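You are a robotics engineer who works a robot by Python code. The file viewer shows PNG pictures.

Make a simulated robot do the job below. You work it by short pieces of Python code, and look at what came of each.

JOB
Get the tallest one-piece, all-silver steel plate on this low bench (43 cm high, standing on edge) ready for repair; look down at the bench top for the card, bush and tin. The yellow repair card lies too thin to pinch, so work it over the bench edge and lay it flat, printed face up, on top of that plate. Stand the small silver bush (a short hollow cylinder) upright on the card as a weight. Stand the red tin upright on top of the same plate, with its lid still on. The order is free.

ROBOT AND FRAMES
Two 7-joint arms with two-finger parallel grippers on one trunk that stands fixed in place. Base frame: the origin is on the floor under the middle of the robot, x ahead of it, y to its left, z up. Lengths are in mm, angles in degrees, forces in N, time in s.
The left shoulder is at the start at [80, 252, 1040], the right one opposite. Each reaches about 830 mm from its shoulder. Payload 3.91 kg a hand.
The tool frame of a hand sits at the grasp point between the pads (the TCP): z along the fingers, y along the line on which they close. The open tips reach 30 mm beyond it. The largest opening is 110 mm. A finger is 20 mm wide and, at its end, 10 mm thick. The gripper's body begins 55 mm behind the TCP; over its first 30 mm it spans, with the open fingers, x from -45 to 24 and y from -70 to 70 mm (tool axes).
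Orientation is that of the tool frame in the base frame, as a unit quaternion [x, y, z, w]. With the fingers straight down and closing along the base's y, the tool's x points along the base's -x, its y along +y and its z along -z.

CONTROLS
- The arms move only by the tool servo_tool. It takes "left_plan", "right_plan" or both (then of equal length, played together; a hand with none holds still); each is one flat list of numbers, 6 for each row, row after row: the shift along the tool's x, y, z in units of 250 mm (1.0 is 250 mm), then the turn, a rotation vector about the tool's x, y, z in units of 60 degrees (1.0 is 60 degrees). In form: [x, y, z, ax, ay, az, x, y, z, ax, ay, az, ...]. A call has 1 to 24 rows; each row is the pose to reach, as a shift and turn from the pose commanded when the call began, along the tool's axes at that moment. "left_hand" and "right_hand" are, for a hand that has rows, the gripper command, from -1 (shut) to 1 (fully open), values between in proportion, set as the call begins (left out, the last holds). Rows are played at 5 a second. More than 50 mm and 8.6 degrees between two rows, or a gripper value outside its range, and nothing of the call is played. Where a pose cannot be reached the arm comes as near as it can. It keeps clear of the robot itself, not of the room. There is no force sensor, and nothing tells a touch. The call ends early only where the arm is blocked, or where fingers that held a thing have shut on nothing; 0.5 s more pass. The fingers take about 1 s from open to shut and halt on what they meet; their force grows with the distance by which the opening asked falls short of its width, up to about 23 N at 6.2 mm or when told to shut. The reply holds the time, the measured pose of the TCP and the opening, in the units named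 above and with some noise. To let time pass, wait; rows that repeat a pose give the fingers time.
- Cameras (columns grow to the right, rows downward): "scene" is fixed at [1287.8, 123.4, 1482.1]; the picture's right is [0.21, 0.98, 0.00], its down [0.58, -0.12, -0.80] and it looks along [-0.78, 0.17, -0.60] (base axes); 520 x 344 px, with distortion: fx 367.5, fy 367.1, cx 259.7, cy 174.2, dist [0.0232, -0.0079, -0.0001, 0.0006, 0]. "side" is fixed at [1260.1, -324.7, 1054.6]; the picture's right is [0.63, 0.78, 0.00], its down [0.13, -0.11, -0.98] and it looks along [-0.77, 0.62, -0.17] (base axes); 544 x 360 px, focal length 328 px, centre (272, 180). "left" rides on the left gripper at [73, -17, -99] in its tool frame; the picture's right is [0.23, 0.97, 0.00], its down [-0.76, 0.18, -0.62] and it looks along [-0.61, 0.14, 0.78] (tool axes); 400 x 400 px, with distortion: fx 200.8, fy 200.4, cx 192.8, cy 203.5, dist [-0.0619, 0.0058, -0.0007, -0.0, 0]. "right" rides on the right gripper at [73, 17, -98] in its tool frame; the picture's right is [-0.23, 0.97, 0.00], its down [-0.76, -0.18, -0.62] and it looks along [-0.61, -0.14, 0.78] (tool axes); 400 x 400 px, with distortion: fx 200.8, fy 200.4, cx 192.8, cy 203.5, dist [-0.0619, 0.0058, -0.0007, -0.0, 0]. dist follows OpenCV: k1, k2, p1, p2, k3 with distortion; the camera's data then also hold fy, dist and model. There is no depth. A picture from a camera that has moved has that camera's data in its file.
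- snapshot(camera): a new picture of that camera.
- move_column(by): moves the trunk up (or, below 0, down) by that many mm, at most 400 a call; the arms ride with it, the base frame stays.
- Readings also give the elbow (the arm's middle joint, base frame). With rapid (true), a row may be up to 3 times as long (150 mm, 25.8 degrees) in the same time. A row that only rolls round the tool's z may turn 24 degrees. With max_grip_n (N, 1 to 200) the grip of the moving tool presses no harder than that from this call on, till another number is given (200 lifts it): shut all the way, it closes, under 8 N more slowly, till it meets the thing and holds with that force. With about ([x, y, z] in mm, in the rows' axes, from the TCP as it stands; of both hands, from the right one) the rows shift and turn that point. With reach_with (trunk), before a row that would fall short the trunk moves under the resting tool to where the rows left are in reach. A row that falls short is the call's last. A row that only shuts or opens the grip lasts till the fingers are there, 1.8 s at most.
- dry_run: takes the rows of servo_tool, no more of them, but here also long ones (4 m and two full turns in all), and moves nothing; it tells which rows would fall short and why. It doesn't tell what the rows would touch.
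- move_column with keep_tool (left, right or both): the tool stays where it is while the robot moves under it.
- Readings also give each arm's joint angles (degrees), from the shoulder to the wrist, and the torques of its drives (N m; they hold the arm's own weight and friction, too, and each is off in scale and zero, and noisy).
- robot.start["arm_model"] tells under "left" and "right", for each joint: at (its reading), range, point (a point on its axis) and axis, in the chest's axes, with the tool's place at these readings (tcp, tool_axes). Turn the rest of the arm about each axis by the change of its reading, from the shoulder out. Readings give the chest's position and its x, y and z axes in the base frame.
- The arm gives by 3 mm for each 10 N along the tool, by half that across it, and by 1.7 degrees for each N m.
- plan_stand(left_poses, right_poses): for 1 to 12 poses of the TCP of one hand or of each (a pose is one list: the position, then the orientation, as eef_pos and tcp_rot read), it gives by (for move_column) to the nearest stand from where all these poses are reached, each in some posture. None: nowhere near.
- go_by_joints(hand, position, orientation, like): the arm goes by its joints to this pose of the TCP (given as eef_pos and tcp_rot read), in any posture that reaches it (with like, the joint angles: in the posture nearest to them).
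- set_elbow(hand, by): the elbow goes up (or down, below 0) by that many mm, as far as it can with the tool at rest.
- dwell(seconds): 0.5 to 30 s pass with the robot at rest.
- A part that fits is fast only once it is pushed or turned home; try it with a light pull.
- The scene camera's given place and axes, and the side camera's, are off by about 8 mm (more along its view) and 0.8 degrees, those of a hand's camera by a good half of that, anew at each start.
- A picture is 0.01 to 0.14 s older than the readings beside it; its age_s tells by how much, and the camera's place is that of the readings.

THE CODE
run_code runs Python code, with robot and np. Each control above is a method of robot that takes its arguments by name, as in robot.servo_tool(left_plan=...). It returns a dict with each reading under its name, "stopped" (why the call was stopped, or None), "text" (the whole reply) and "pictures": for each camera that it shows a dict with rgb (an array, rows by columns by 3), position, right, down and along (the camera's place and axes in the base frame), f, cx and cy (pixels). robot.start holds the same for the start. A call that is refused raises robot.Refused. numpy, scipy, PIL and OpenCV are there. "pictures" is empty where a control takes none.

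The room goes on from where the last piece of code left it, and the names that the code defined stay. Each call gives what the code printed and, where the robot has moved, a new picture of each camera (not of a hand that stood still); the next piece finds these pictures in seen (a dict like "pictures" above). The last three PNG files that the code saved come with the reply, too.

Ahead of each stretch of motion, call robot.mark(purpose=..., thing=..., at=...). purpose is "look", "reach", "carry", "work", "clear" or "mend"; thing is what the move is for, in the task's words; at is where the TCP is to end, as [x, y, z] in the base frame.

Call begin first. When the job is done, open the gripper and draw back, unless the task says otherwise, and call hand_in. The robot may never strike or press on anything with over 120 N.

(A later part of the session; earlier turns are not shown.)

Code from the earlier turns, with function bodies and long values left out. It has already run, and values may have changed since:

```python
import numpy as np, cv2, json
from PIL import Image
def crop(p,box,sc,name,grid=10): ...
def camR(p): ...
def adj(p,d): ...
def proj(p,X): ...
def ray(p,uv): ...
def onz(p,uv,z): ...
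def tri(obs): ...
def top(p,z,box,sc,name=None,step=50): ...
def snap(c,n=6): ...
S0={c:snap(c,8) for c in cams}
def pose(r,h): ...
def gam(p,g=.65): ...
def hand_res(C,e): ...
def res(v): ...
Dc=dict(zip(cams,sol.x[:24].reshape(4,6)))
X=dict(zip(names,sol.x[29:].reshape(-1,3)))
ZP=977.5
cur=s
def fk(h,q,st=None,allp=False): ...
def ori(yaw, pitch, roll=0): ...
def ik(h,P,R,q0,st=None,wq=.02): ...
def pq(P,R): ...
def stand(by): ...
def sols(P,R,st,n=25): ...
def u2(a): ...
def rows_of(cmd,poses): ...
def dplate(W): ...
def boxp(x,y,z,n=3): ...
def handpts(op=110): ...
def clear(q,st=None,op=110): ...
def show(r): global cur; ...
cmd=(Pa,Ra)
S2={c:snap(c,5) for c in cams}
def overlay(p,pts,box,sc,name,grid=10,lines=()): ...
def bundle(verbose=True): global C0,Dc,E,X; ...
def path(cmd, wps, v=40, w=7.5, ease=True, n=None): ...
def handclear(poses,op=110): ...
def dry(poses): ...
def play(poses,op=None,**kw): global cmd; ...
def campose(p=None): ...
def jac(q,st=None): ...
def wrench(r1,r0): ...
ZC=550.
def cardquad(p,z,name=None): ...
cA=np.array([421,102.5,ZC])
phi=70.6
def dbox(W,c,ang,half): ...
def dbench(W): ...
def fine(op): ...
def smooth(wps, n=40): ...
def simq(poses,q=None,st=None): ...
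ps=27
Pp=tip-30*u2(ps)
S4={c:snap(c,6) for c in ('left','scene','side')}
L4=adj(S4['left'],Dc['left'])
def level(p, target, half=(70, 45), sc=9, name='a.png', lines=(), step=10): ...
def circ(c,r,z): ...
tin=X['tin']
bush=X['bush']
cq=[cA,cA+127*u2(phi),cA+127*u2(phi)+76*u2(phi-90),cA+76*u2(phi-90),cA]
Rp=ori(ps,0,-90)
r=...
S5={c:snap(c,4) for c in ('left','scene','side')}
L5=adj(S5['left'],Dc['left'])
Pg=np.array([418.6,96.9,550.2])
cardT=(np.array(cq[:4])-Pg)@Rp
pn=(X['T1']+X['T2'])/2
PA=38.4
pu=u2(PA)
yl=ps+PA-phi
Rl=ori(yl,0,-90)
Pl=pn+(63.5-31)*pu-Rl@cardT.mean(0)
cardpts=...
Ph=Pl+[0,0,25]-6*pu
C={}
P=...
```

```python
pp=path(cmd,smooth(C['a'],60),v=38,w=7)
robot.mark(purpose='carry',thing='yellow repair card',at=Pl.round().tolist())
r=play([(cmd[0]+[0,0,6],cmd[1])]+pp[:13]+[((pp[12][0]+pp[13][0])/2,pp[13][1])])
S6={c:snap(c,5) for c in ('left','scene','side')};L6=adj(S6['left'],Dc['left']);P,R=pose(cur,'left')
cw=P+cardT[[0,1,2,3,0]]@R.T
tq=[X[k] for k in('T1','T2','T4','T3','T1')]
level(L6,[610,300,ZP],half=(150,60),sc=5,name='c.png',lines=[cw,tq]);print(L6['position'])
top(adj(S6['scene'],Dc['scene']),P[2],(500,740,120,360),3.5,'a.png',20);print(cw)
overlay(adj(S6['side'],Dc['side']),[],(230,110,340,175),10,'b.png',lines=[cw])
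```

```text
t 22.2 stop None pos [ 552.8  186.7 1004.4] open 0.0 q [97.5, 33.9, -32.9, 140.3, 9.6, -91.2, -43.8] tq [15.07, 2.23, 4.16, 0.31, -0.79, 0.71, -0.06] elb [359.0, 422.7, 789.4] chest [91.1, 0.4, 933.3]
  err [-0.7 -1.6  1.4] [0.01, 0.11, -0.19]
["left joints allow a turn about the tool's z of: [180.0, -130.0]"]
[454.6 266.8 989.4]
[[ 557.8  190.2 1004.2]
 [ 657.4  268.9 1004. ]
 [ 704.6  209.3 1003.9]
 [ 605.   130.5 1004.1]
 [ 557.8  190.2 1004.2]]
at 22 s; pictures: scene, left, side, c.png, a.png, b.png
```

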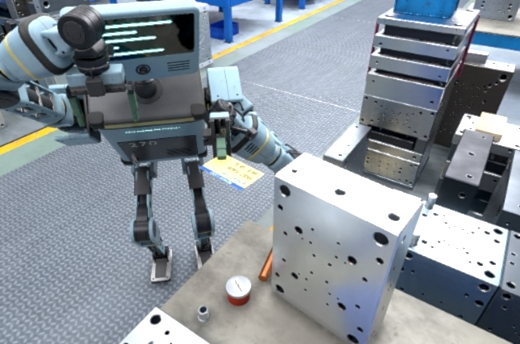

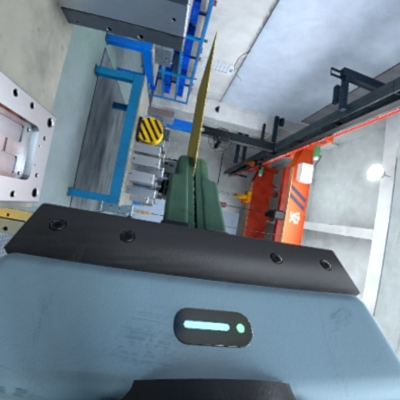

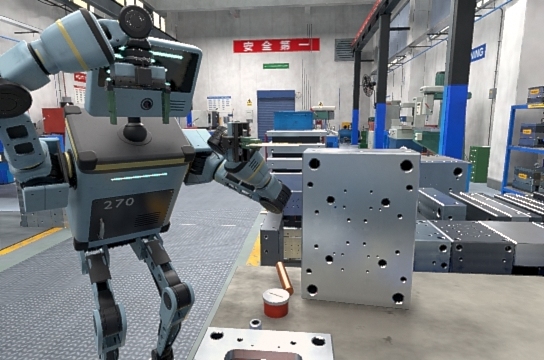

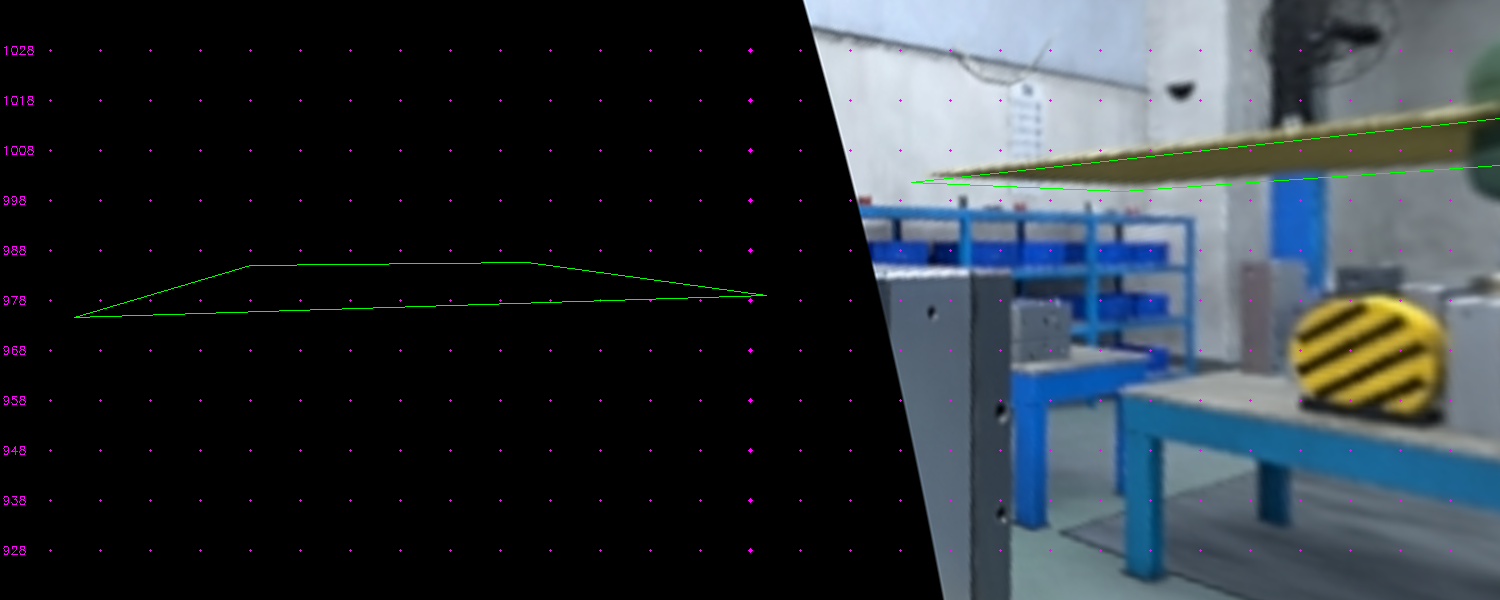

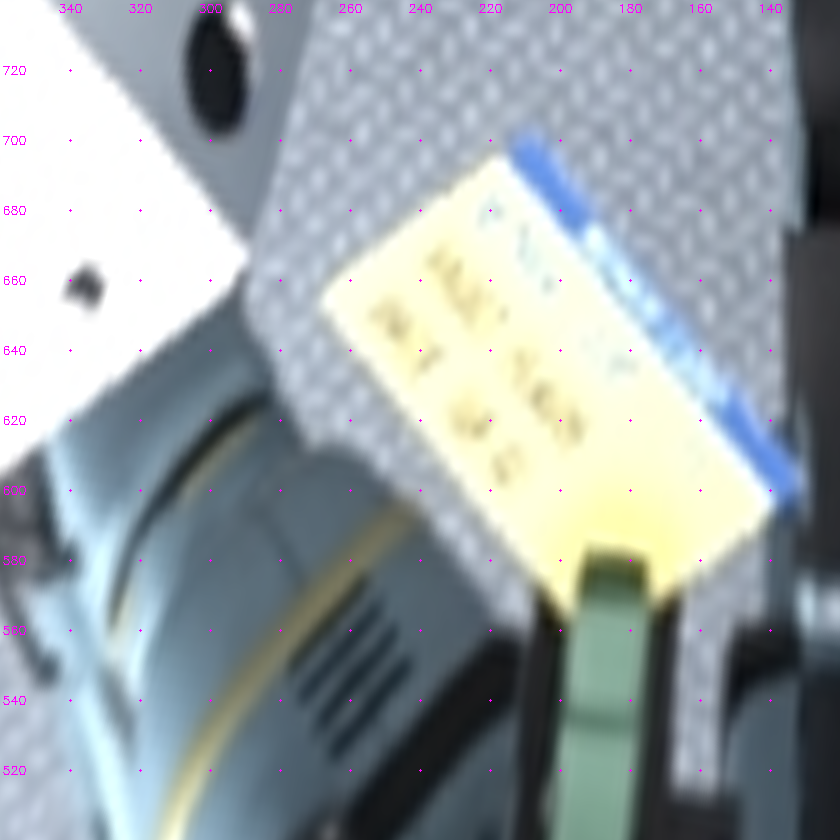

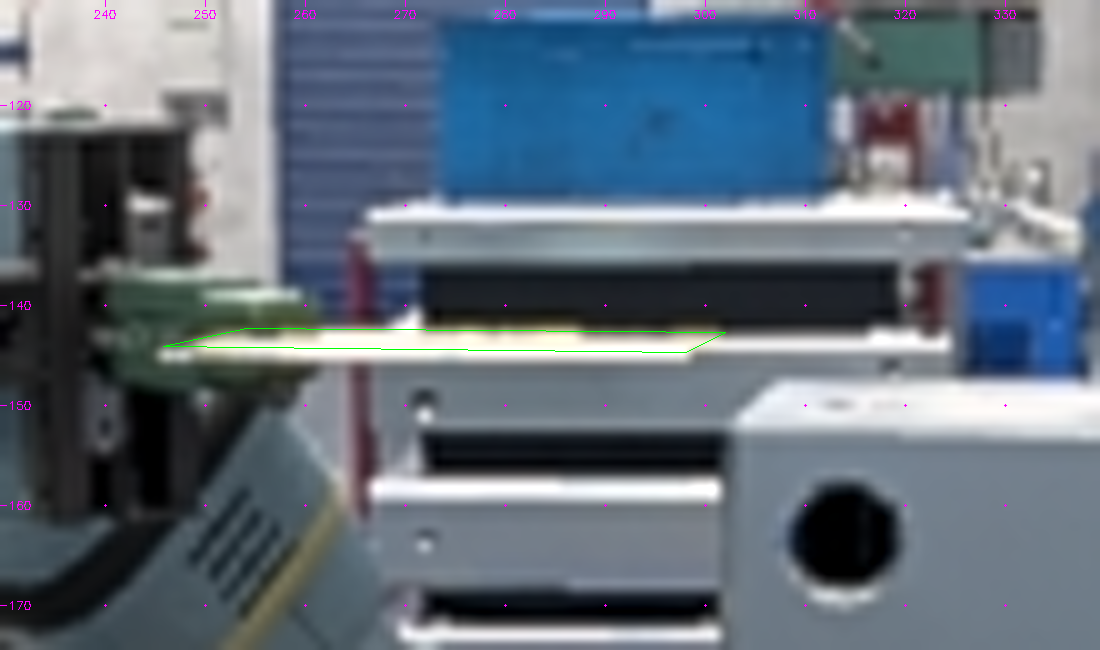

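```python
crop(S6['left'],(45,0,215,70),8,'a.png')
a=overlay(adj(S0['right'],Dc['right']),[],(330,190,400,300),8,'b.png')
b=overlay(adj(S2['right'],Dc['right']),[],(330,190,400,300),8,'b.png')
Image.fromarray(np.hstack([a,b])).save('b.png')
Image.fromarray(np.hstack([overlay(L4,[],(220,0,350,140),6,'c.png',lines=[tq]),overlay(L5,[],(190,30,320,170),6,'c.png')])).save('c.png')
```

```text
at 22 s; pictures: a.png, b.png, c.png
```

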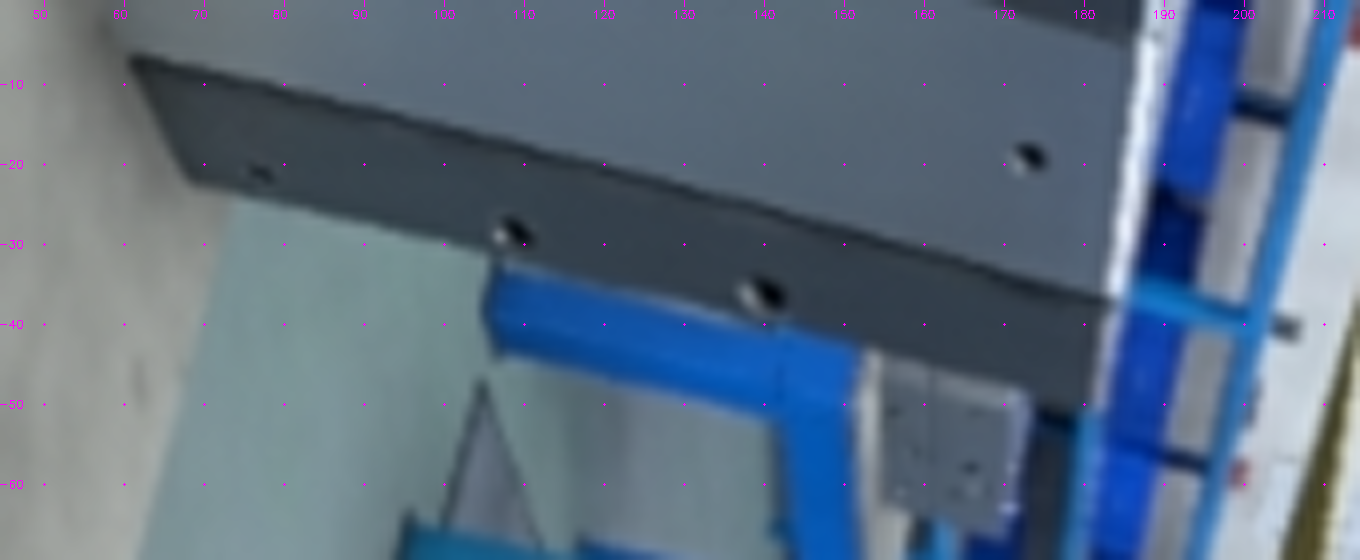

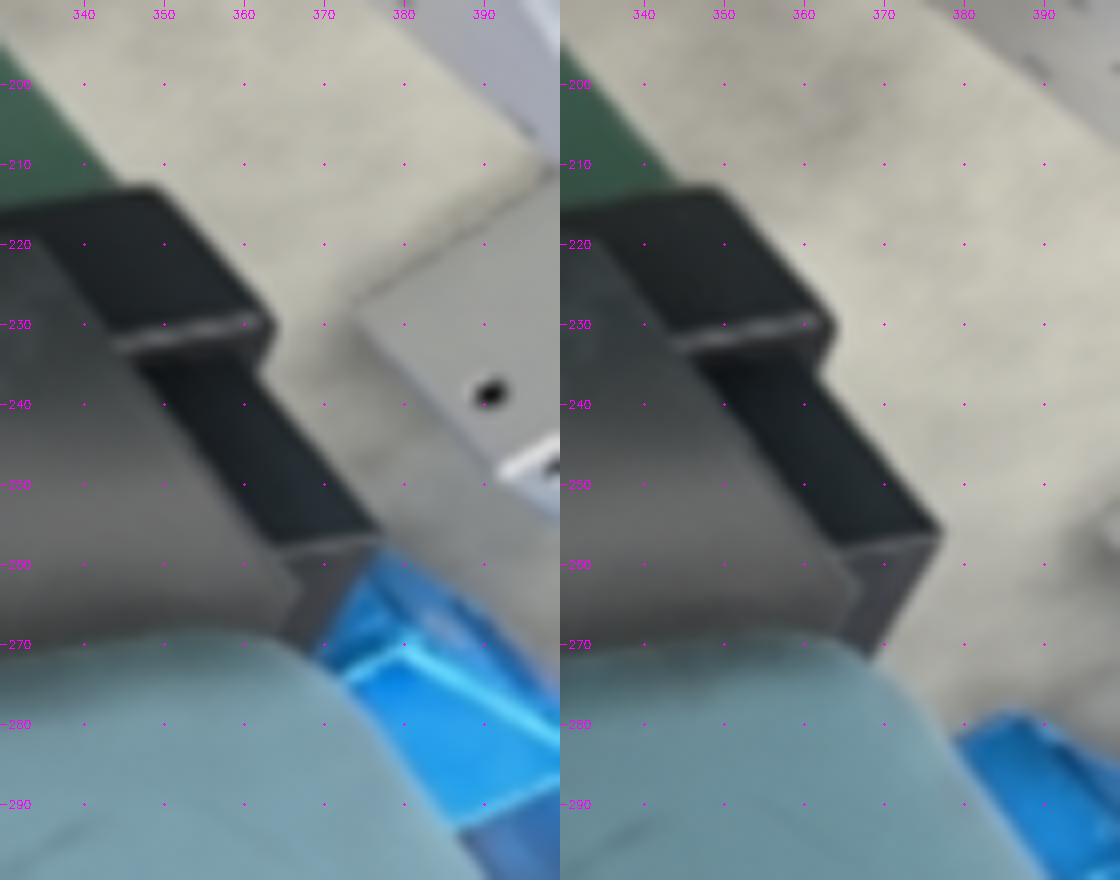

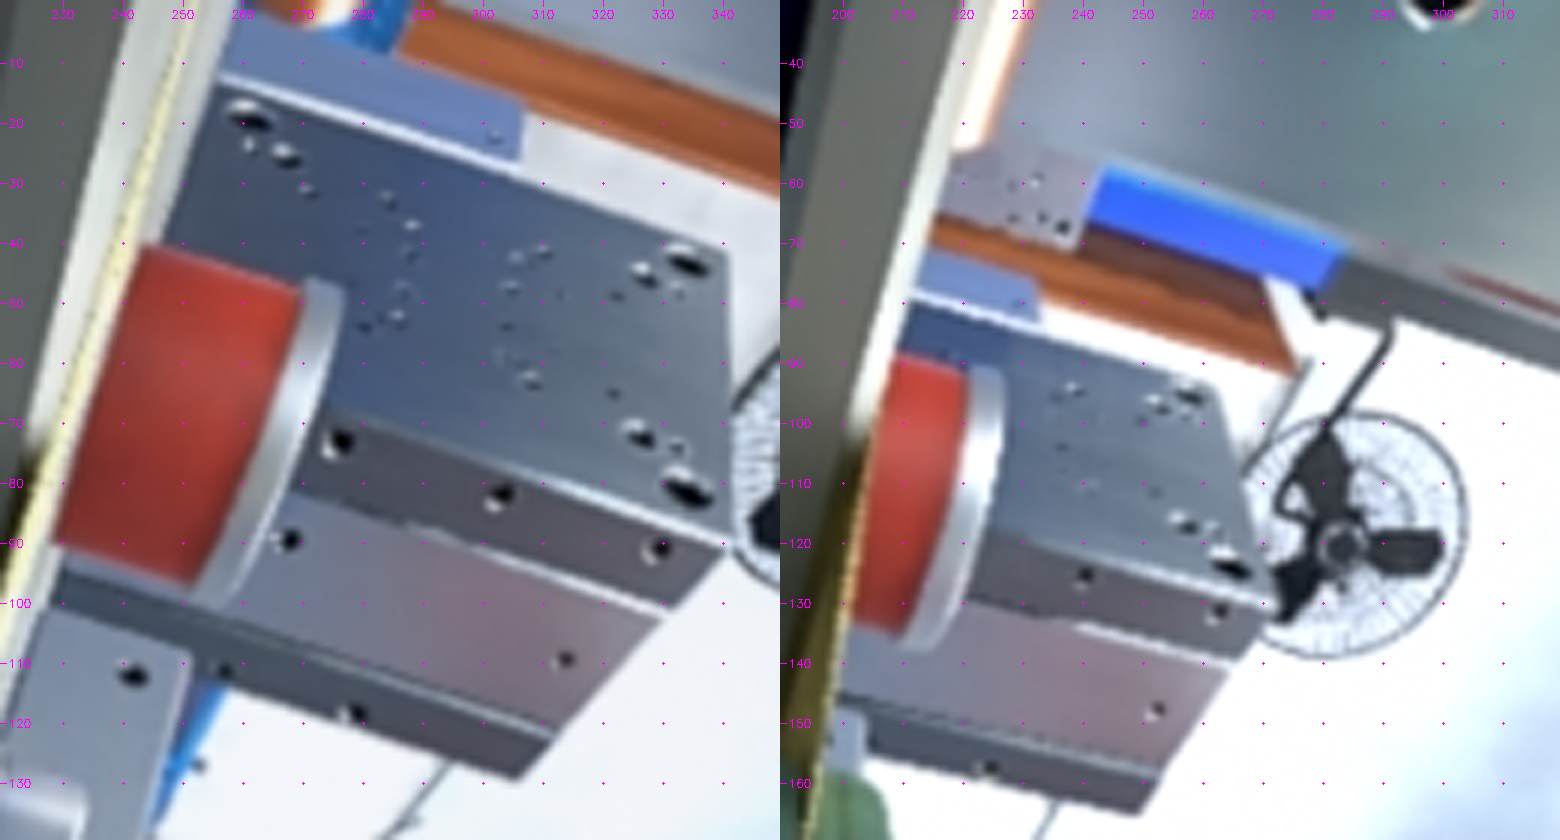

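```python
print('mould corner',tri([(L4,(306,129.5)),(L6,(181,51)),(L5,(249.5,165))]))
W=[[*cmd[0],yl,0,-90],[553,240,1018,yl,0,-90],[544,305,1015,yl,0,-90],[*(Pl+[0,0,20]-3*pu),yl,0,-90]]
pp=path(cmd,smooth(W,40),v=32,w=7);t=dry(pp+[(Pl,Rl)]);print(len(pp),t,min(dplate(P+cardpts@R.T).min() for P,R in pp),min(dplate(P+fine(0)@R.T).min() for P,R in pp))
if t.startswith('every'): r=play(pp)
S7={c:snap(c,5) for c in ('left','scene','side')};L7=adj(S7['left'],Dc['left']);P,R=pose(cur,'left');print(campose(S7['left'])[0])
cw=P+cardT[[0,1,2,3,0]]@R.T
level(L7,[*pn[:2],ZP],half=(100,50),sc=7,name='c.png',lines=[cw,tq]);print(L7['position'])
overlay(adj(S7['side'],Dc['side']),[],(270,120,380,175),10,'b.png',lines=[cw])
overlay(L7,tq[:4],(100,0,260,200),5,'a.png')
```

```text
mould corner [1335.7  176.2  953. ]
7 every row is in reach 19.999999999999886 11.125783021287821
t 23.9 stop None pos [533.3 351.7 998.2] open 0.0 q [64.8, 61.2, 7.0, 140.1, 35.3, -63.2, -48.1] tq [10.31, 9.95, 4.47, 0.06, -0.71, 0.59, 0.0] elb [201.1, 546.6, 790.2] chest [91.1, 0.5, 933.3]
  err [-0.9 -0.3  0.5] [-0.11, 0.01, -0.07]
["left joints allow a turn about the tool's z of: [240.0, -220.0]"]
[532.8 350.2 996.9]
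[435.4 430.6 981.6]
at 24 s; pictures: scene, left, side, c.png, b.png, a.png
```

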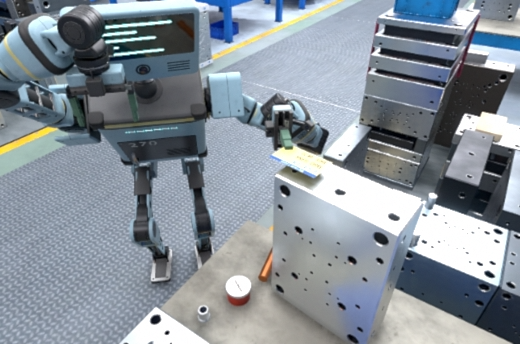

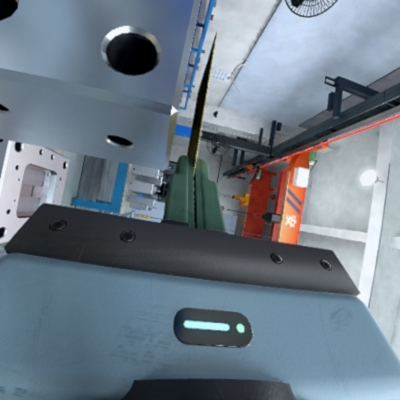

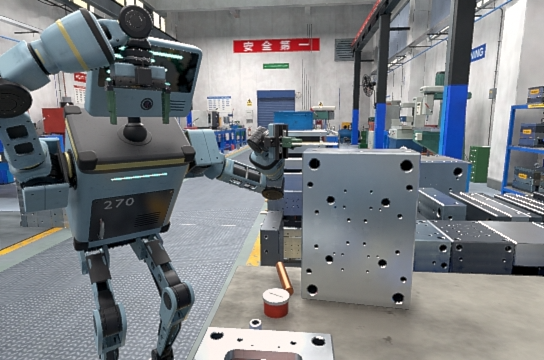

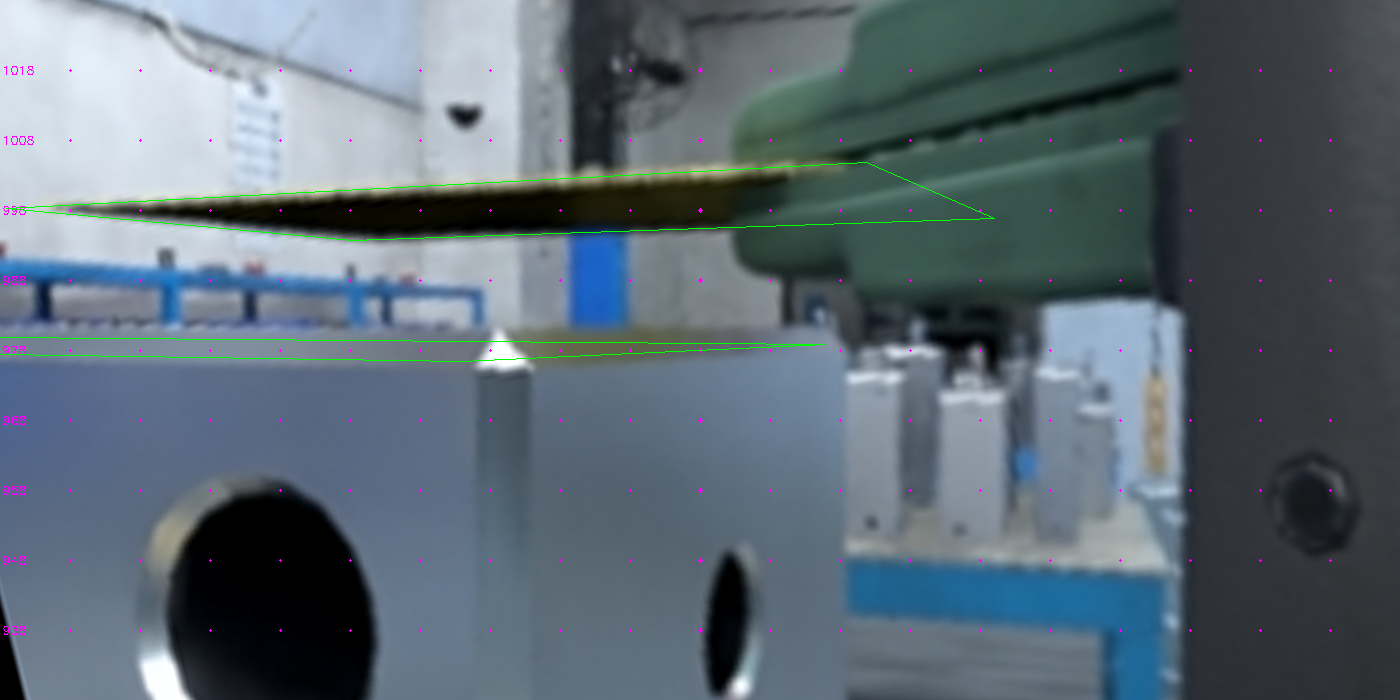

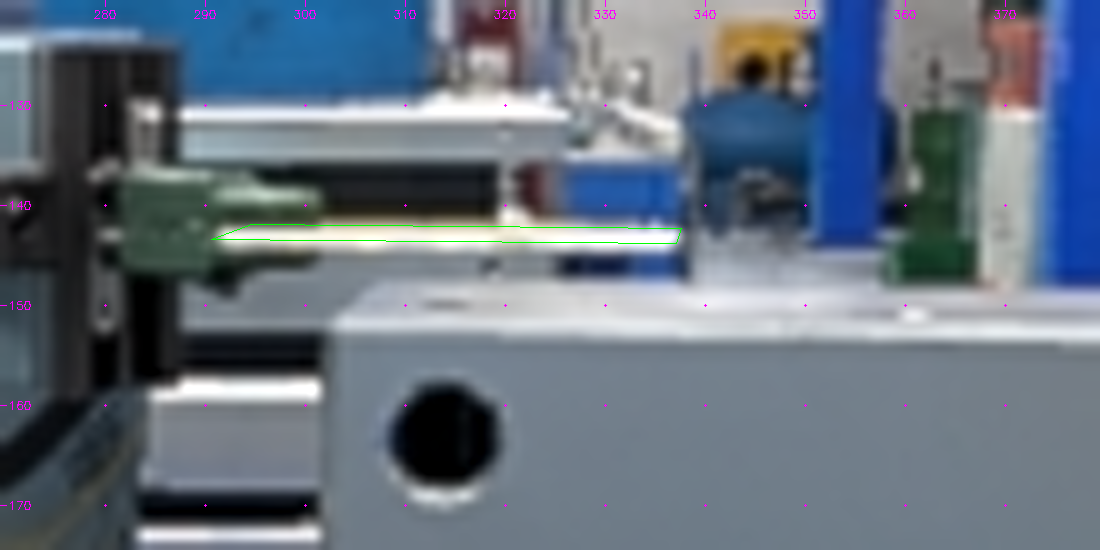

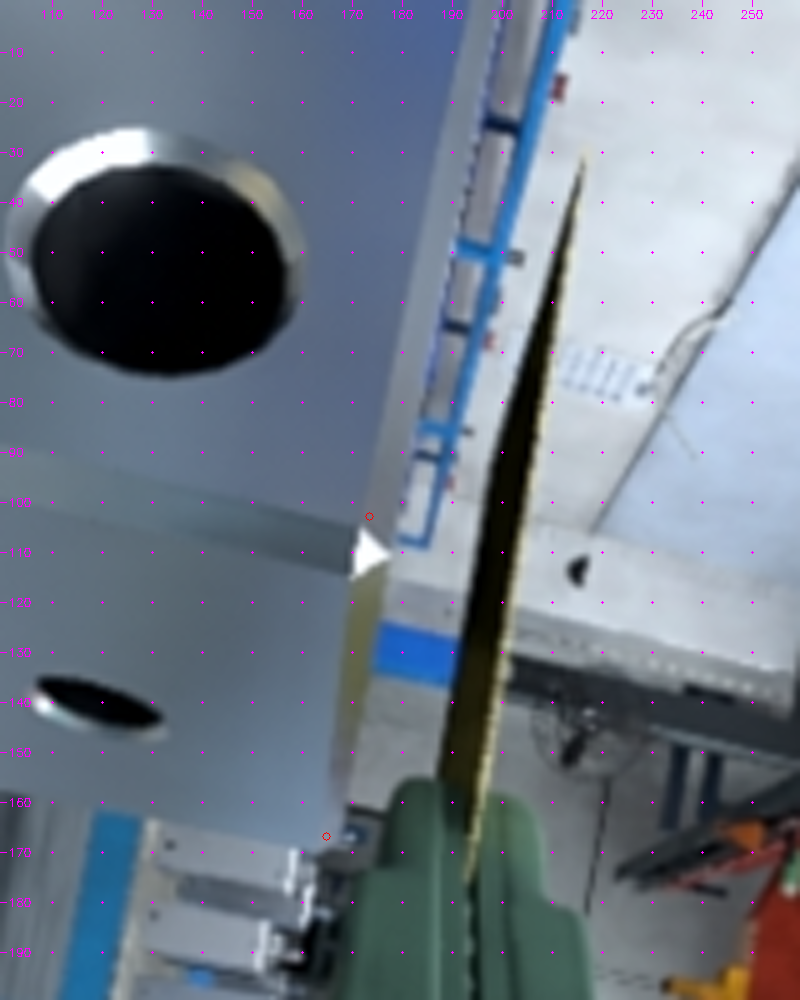

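```python
ZP=980.;Pl[2]=980.7
r=play([(Pl-1.5*pu+[0,0,11],Rl),(Pl+[0,0,4],Rl),(Pl+[0,0,1],Rl),(Pl,Rl)])
L=adj(snap('left',3),Dc['left']);level(L,[*pn[:2],ZP],half=(100,40),sc=7,name='c.png')
if r['stopped'] is None and abs(r['left_eef_pos'][2]-Pl[2])<2.5:
    robot.mark(purpose='clear',thing='yellow repair card',at=(Pl+Rl@[28,0,-22]).round().tolist())
    r=play([cmd],op=30)
S8={c:snap(c,5) for c in ('left','scene','side')};L8=adj(S8['left'],Dc['left'])
level(L8,[*pn[:2],ZP],half=(100,40),sc=7,name='b.png')
top(adj(S8['scene'],Dc['scene']),ZP,(500,900,250,620),2.4,'a.png',20)
```

```text
t 25.0 stop None pos [536.8 353.3 980.6] open 0.0 q [60.3, 59.6, 8.3, 140.1, 32.9, -60.9, -48.9] tq [9.28, 10.17, 4.89, 1.08, -0.68, 0.72, -0.06] elb [191.6, 540.7, 774.0] chest [91.2, 0.4, 933.3]
  err [ 0.3 -0.6 -0.1] [-0.11, 0.01, 0.16]
["left joints allow a turn about the tool's z of: [150.0, -220.0]"]
t 25.5 stop None pos [536.7 353.3 980.7] open 30.1 q [60.3, 59.6, 8.4, 140.1, 32.9, -60.9, -48.9] tq [9.67, 10.63, 4.68, 0.81, -0.59, 0.68, -0.03] elb [191.6, 540.7, 774.0] chest [91.1, 0.4, 933.3]
  err [ 0.2 -0.6  0. ] [-0.11, 0.01, 0.16]
["left joints allow a turn about the tool's z of: [150.0, -220.0]"]
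at 26 s; pictures: scene, left, side, c.png, b.png, a.png
```

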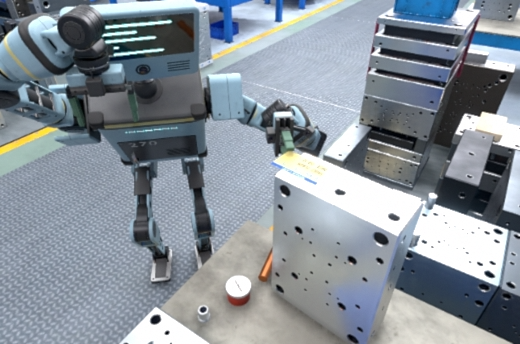

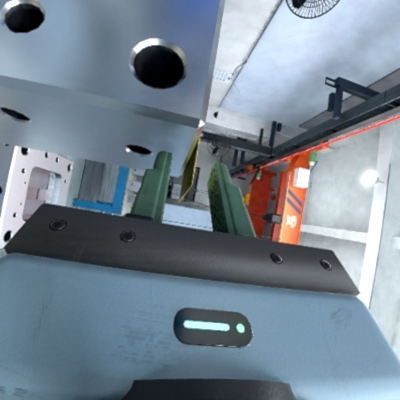

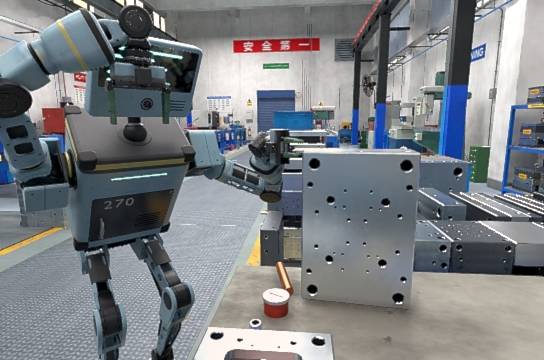

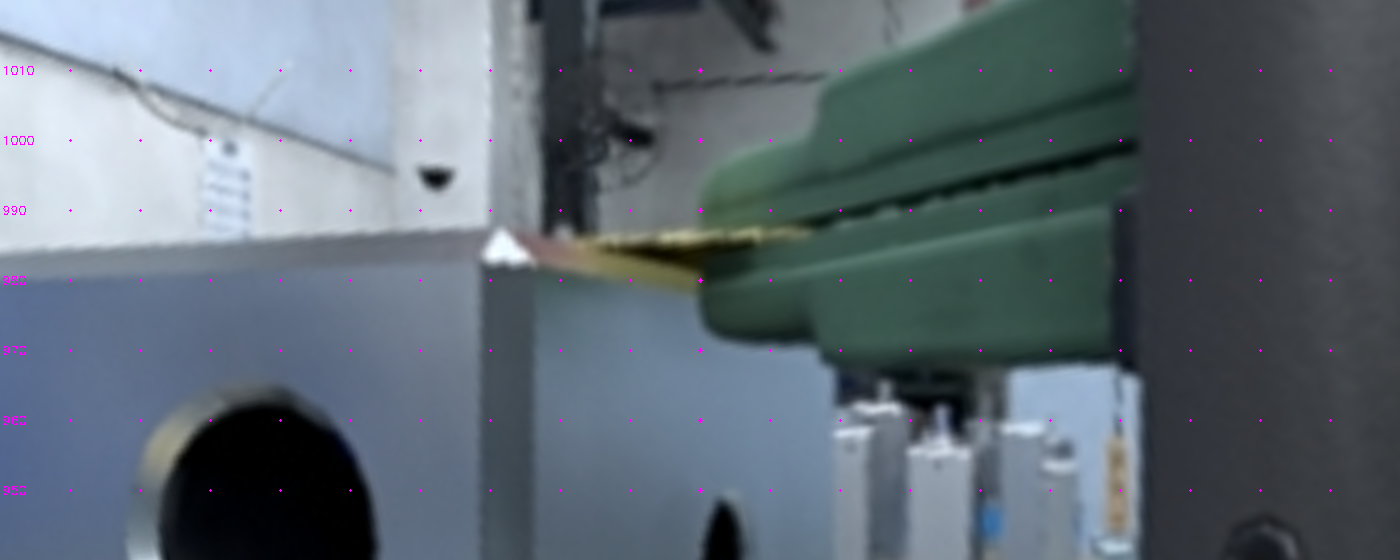

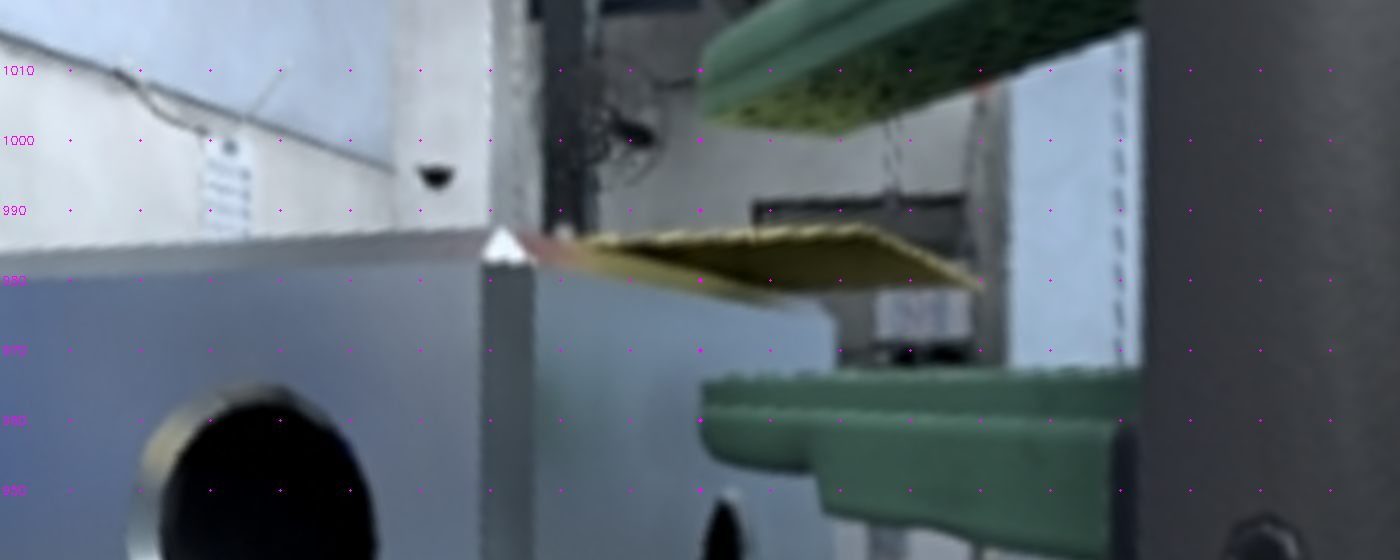

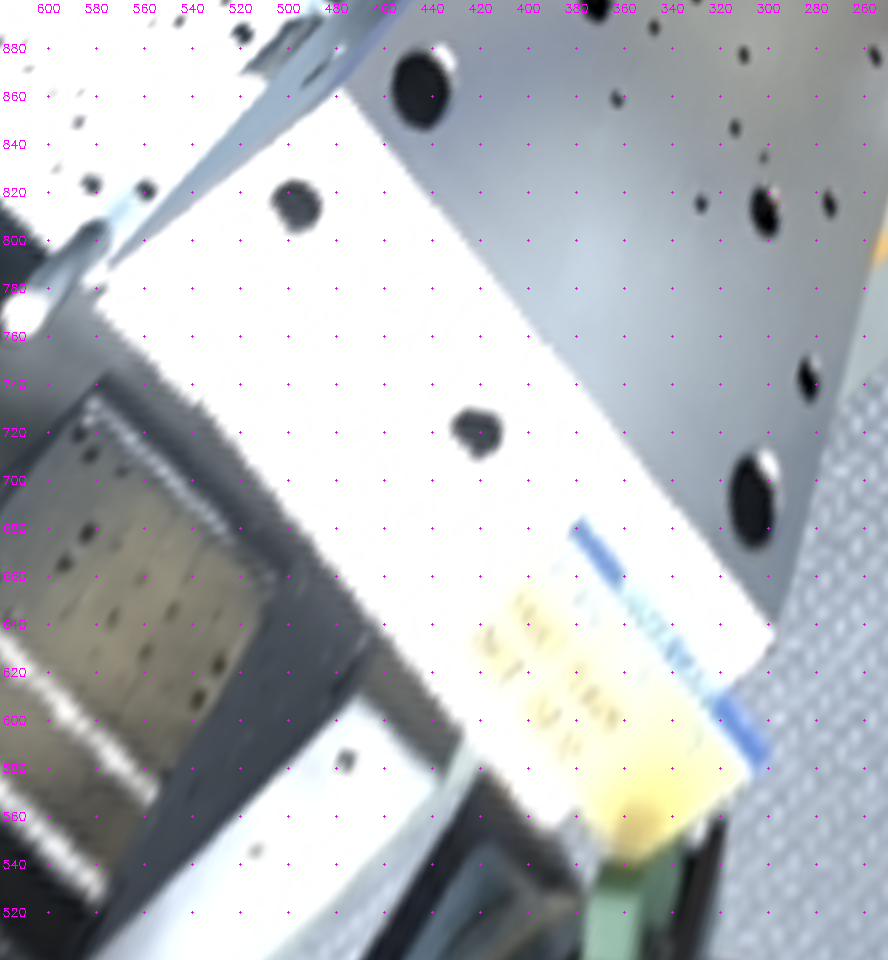

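```python
ZB=549.5;pc=pn+147*pu
ccen2=Pl+Rl@cardT.mean(0);ccen2[2]=ZP
def dcard(W): return dbox(W,ccen2,PA,np.array([65,39,.5]))
tinc=np.array([628.5,200.3,ZB]);yt=5;Rt=ori(yt,24)
def tinpose(c,yaw): R=ori(yaw,24);return c+9*u2(yaw)+[0,0,13]-30*R[:,2]
Pt=tinpose(tinc,yt);print(Pt)
Pw=Pl+Rl@[26,0,-24]
Pre=Pt-62*u2(yt)+[0,0,45]
W=[[*cmd[0],yl,0,-90],[*Pw,-12,0,-90],[497,365,915,-24,3,-78],[487,310,790,-24,12,-42],[505,222,680,-8,21,-8],[*Pre,yt,24,0]]
pp=path(cmd,smooth(W,60),v=36,w=8);print(len(pp),dry(pp+[(Pt,Rt)]))
for (P,R),q in zip(pp+[(Pt,Rt)],simq(pp+[(Pt,Rt)])):
    H=P+fine(100)@R.T;print(P,round(dcard(P+fine(30)@R.T).min()),round(dcard(H).min()),round(dplate(H).min()),round(dbench(H).min()),round(clear(q[:7],None,0)[1]),q)
```

```text
[610.2 198.7 574.7]
16 every row is in reach
[526.7 368.6 980.7] 14 49 5 359 154 [ 52.8  59.3  18.3 139.4  41.1 -56.7 -55.1   0.  169.8 543.5 769.1]
[509.4 380.6 975.1] 12 45 12 353 169 [ 44.   56.3  30.7 137.6  58.3 -51.7 -70.9   0.  144.  537.8 750.8]
[501.7 373.8 947. ] 12 19 21 323 173 [ 37.4  53.6  34.1 137.1  67.9 -47.9 -86.3   0.  122.6 530.3 735.6]
[496.8 364.4 913.3] 40 18 26 287 174 [ 31.6  51.4  34.2 137.7  71.  -45.  -98.9   0.  102.2 522.9 724.4]
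[493.1 353.7 882.7] 74 50 29 255 175 [  27.1   49.9   32.5  139.4   67.6  -43.  -106.7    0.    85.9  517.4  717.9]
[490.4 343.  856.1] 102 83 32 229 176 [  23.7   49.4   30.   140.6   63.5  -41.  -113.4    0.    73.6  514.8  716.2]
[488.4 331.8 831.2] 119 115 36 207 176 [  21.2   49.3   26.7  141.5   58.6  -39.3 -119.1    0.    65.1  513.6  716.2]
[487.3 319.4 806.9] 135 135 39 186 176 [  19.9   49.4   22.4  142.    52.8  -38.  -124.1    0.    60.6  512.5  715.8]
[487.1 305.  782. ] 137 137 44 166 175 [  19.9   49.    16.8  142.2   45.8  -37.7 -128.6    0.    60.5  509.4  711.9]
[488.5 287.5 759. ] 145 145 50 150 177 [  22.5   46.5    9.7  142.8   36.   -40.6 -131.9    0.    66.4  497.1  696.4]
[491.5 267.9 737.3] 160 160 58 136 183 [  26.1   41.9    1.6  143.2   24.4  -45.9 -135.1    0.    75.6  475.2  673.3]
[496.4 247.  714.1] 179 179 66 122 193 [  29.4   35.9   -6.8  142.6   11.8  -51.8 -138.8    0.    85.5  444.8  648.1]
[503.2 226.2 686.7] 203 203 74 104 206 [  31.8   29.3  -14.6  139.8   -1.   -56.4 -142.2    0.    92.8  408.5  625.3]
[516.5 210.4 658.4] 227 227 74 83 214 [  33.8   23.   -19.9  134.6  -11.7  -58.6 -143.8    0.   100.7  372.8  608.8]
[537.5 198.7 632.5] 246 246 67 61 215 [  36.6   16.9  -23.   127.3  -20.7  -59.7 -143.2    0.   114.5  337.7  597.5]
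[548.4 193.3 619.7] 255 255 64 49 214 [  38.    13.9  -24.   123.3  -24.9  -60.  -142.4    0.   121.9  320.6  593.7]
[610.2 198.7 574.7] 276 276 31 4 163 [  45.    12.3  -23.   106.5  -24.4  -50.2 -139.3    0.   162.2  312.   596.4]
at 26 s; pictures: scene, side
```

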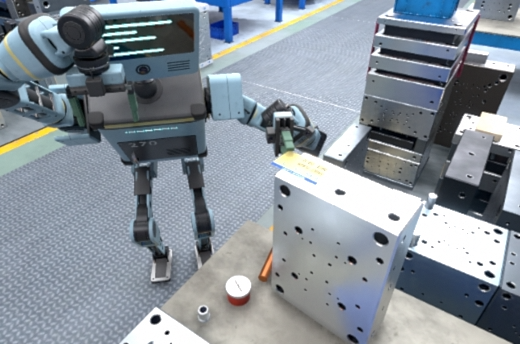

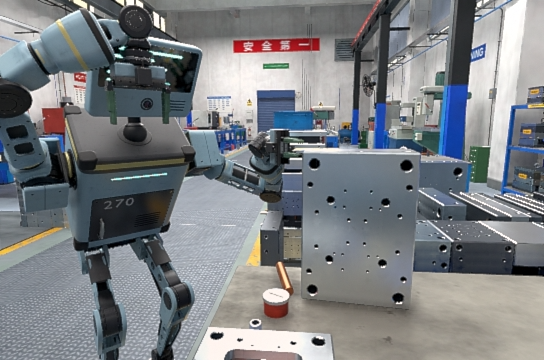

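```python
W=[[*cmd[0],yl,0,-90],[506,385,980,-14,0,-90],[493,378,910,-25,3,-80],[487,315,790,-26,12,-42],[505,222,680,-8,21,-8],[*Pre,yt,24,0]]
sm=smooth(W,120)
pp=[(cmd[0]+[-3,4,0],cmd[1])]+path(cmd,sm,v=30,w=7);t=dry(pp+[(Pt,Rt)])
cl=[min(dcard(P+fine(op)@R.T).min() for P,R in sm) for op in(30,60,100)];print(len(pp),t,cl,[round(dplate(P+fine(100)@R.T).min()) for P,R in pp])
if t.startswith('every') and min(cl)>12:
    robot.mark(purpose='reach',thing='red tin',at=Pt.round().tolist())
    r=play(pp,op=100)
    S9={c:snap(c,5) for c in ('left','scene','side')};L9=adj(S9['left'],Dc['left']);print(campose(S9['left'])[0])
    overlay(L9,[],(130,70,270,210),7,'a.png',lines=[circ(tinc,37,ZB+48),circ(tinc,34,ZB)])
    top(L9,ZB+48,(570,690,140,260),7,'b.png',10)
    crop(S9['side'],(170,220,310,330),8,'c.png')
```

```text
20 every row is in reach [np.float64(13.810222753850098), np.float64(18.372244919539316), np.float64(18.20665898633462)] [5, 7, 12, 19, 22, 23, 24, 26, 29, 33, 37, 42, 48, 55, 63, 70, 76, 73, 67, 64]
t 29.9 stop None pos [547.2 193.8 620.1] open 99.9 q [37.4, 13.1, -23.3, 123.4, -25.0, -59.5, -143.5] tq [7.64, 0.77, 0.85, 8.16, -0.4, 0.69, -0.03] elb [121.3, 316.1, 596.3] chest [91.1, 0.4, 933.3]
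  err [-1.2  0.5  0.4] [0.15, 0.03, 0.02]
["left joints allow a turn about the tool's z of: [130.0, -60.0]"]
[547.2 193.4 618.9]
at 30 s; pictures: scene, left, side, a.png, b.png, c.png
```

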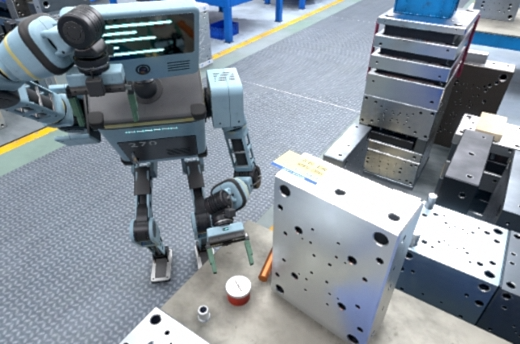

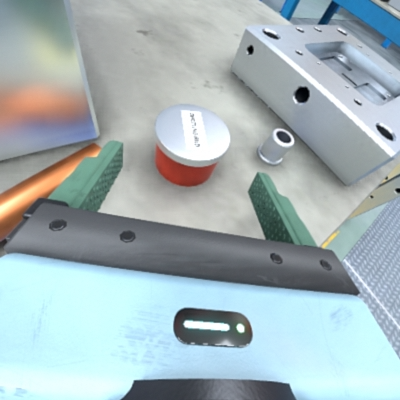

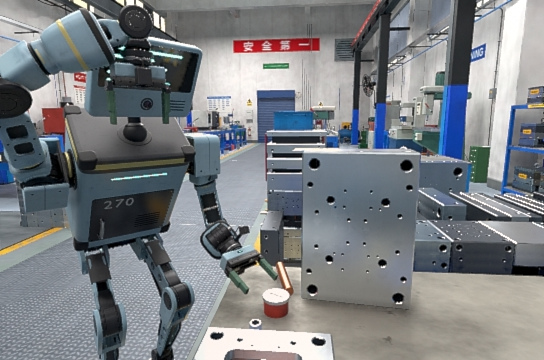

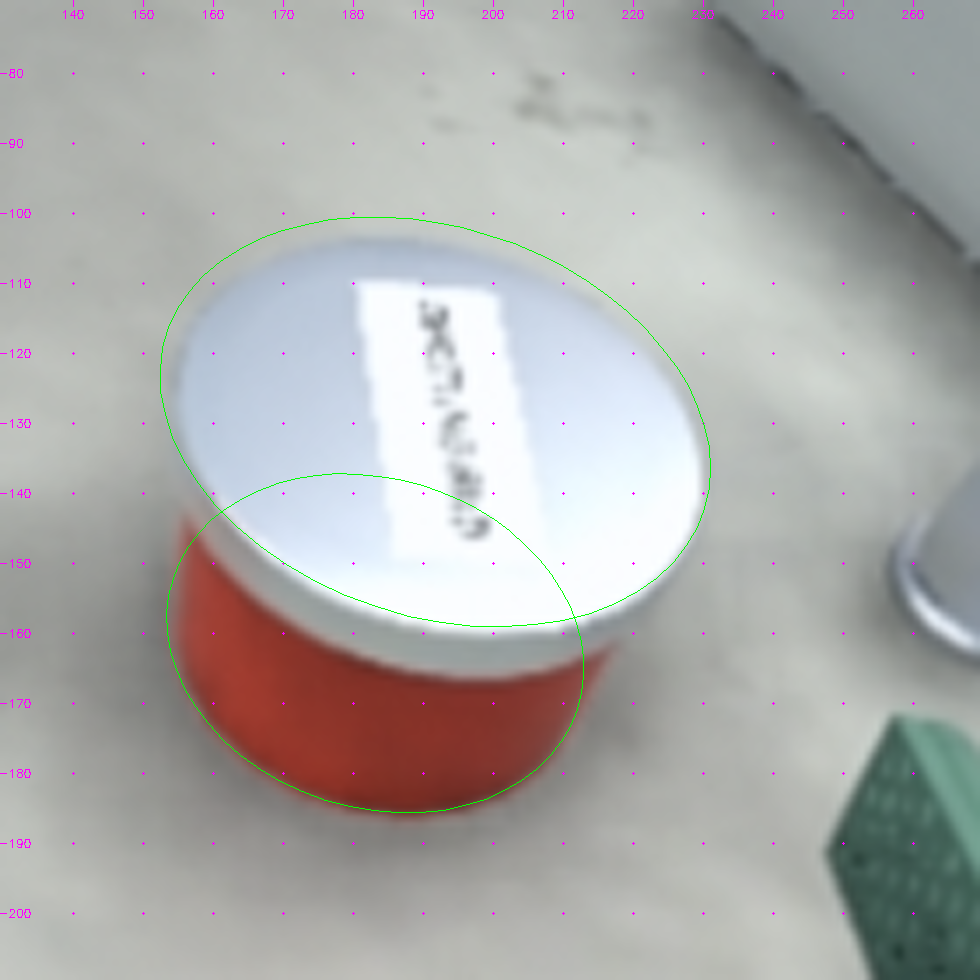

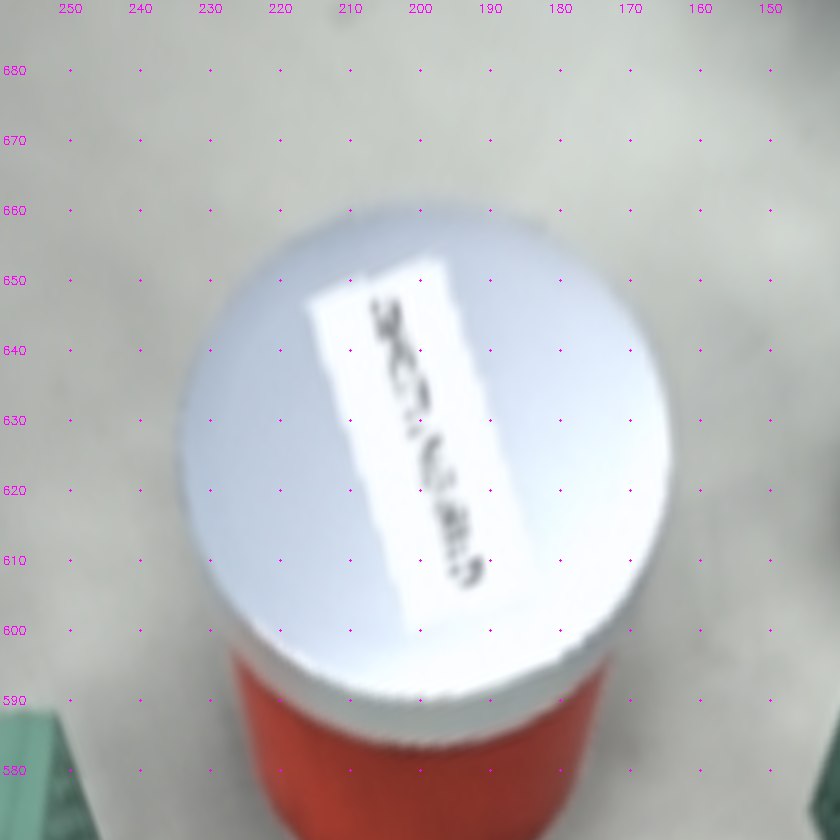

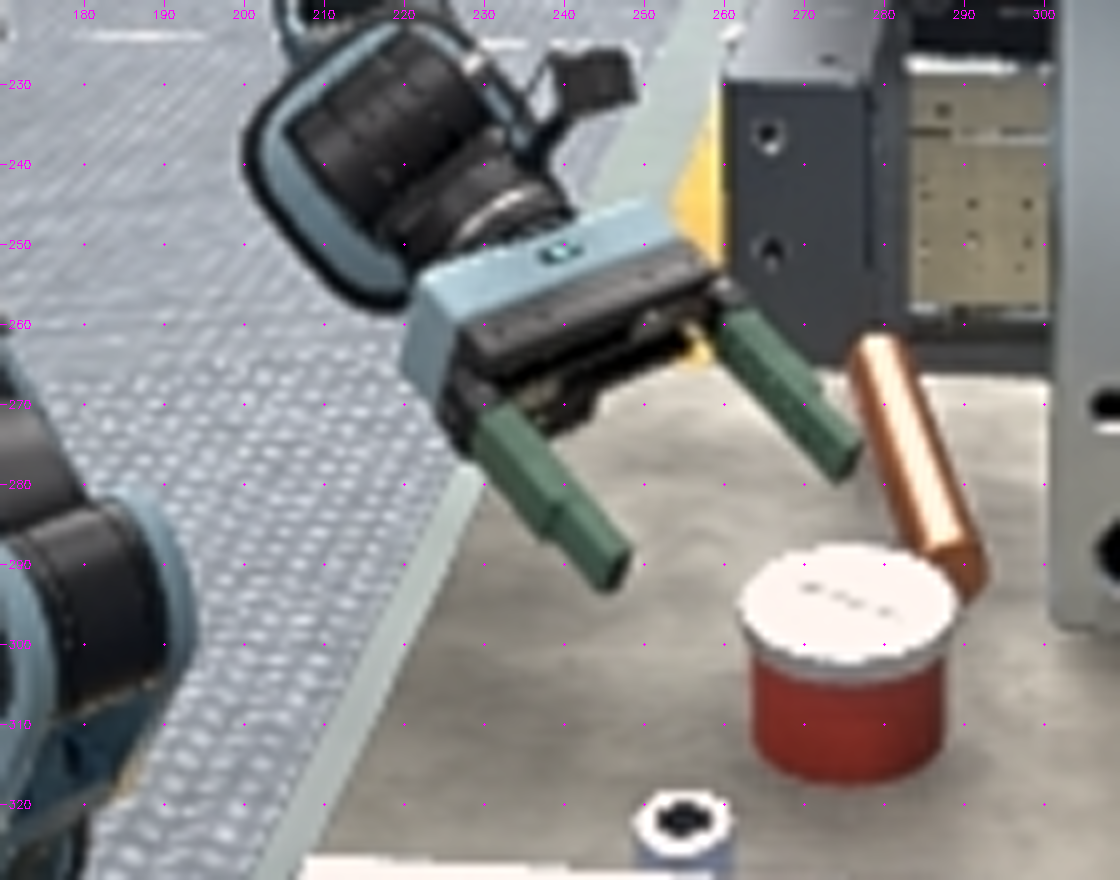

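```python
print('rod',onz(L9,(96,156),556),onz(L9,(100,147),565),'bush',onz(L9,(283.5,137.3),584))
tinc=np.array([627.7,199.6,ZB]);Pt=tinpose(tinc,yt);Pt[2]-=.3
D=cmd[0]-Pt
pp=[(Pt+D*f,Rt) for f in(.88,.64,.4,.2,.08,.02,0)]
rb=cur
r=play(pp,op=89);print(wrench(r,rb))
S10={c:snap(c,5) for c in ('left','scene','side')};L10=adj(S10['left'],Dc['left']);print(campose(S10['left'])[0])
overlay(L10,[],(90,60,310,250),5,'a.png',lines=[circ(tinc,36,ZB+46.5),circ(tinc,36,ZB+36.5),circ(tinc,33.5,ZB)])
crop(S10['side'],(215,255,315,335),12,'c.png')
crop(S10['scene'],(190,245,280,325),12,'b.png')
```

```text
rod [597.7 285.8 556. ] [602.9 282.1 565. ] bush [672.8  96.2 584. ]
t 31.6 stop None pos [609.1 198.2 574.2] open 89.1 q [44.7, 12.2, -22.9, 106.7, -24.5, -50.1, -139.6] tq [11.03, 0.78, 1.31, 8.33, -0.4, 0.6, -0.05] elb [162.0, 308.9, 596.0] chest [91.2, 0.4, 933.3]
  err [-0.3  0.2 -0.2] [0.06, 0.02, -0.04]
["left joints allow a turn about the tool's z of: [130.0, -70.0]"]
[-8.38, 1.71, -2.9, -0.13, -1.24, -0.44]
[608.  197.7 575.3]
at 32 s; pictures: scene, left, side, a.png, c.png, b.png
```

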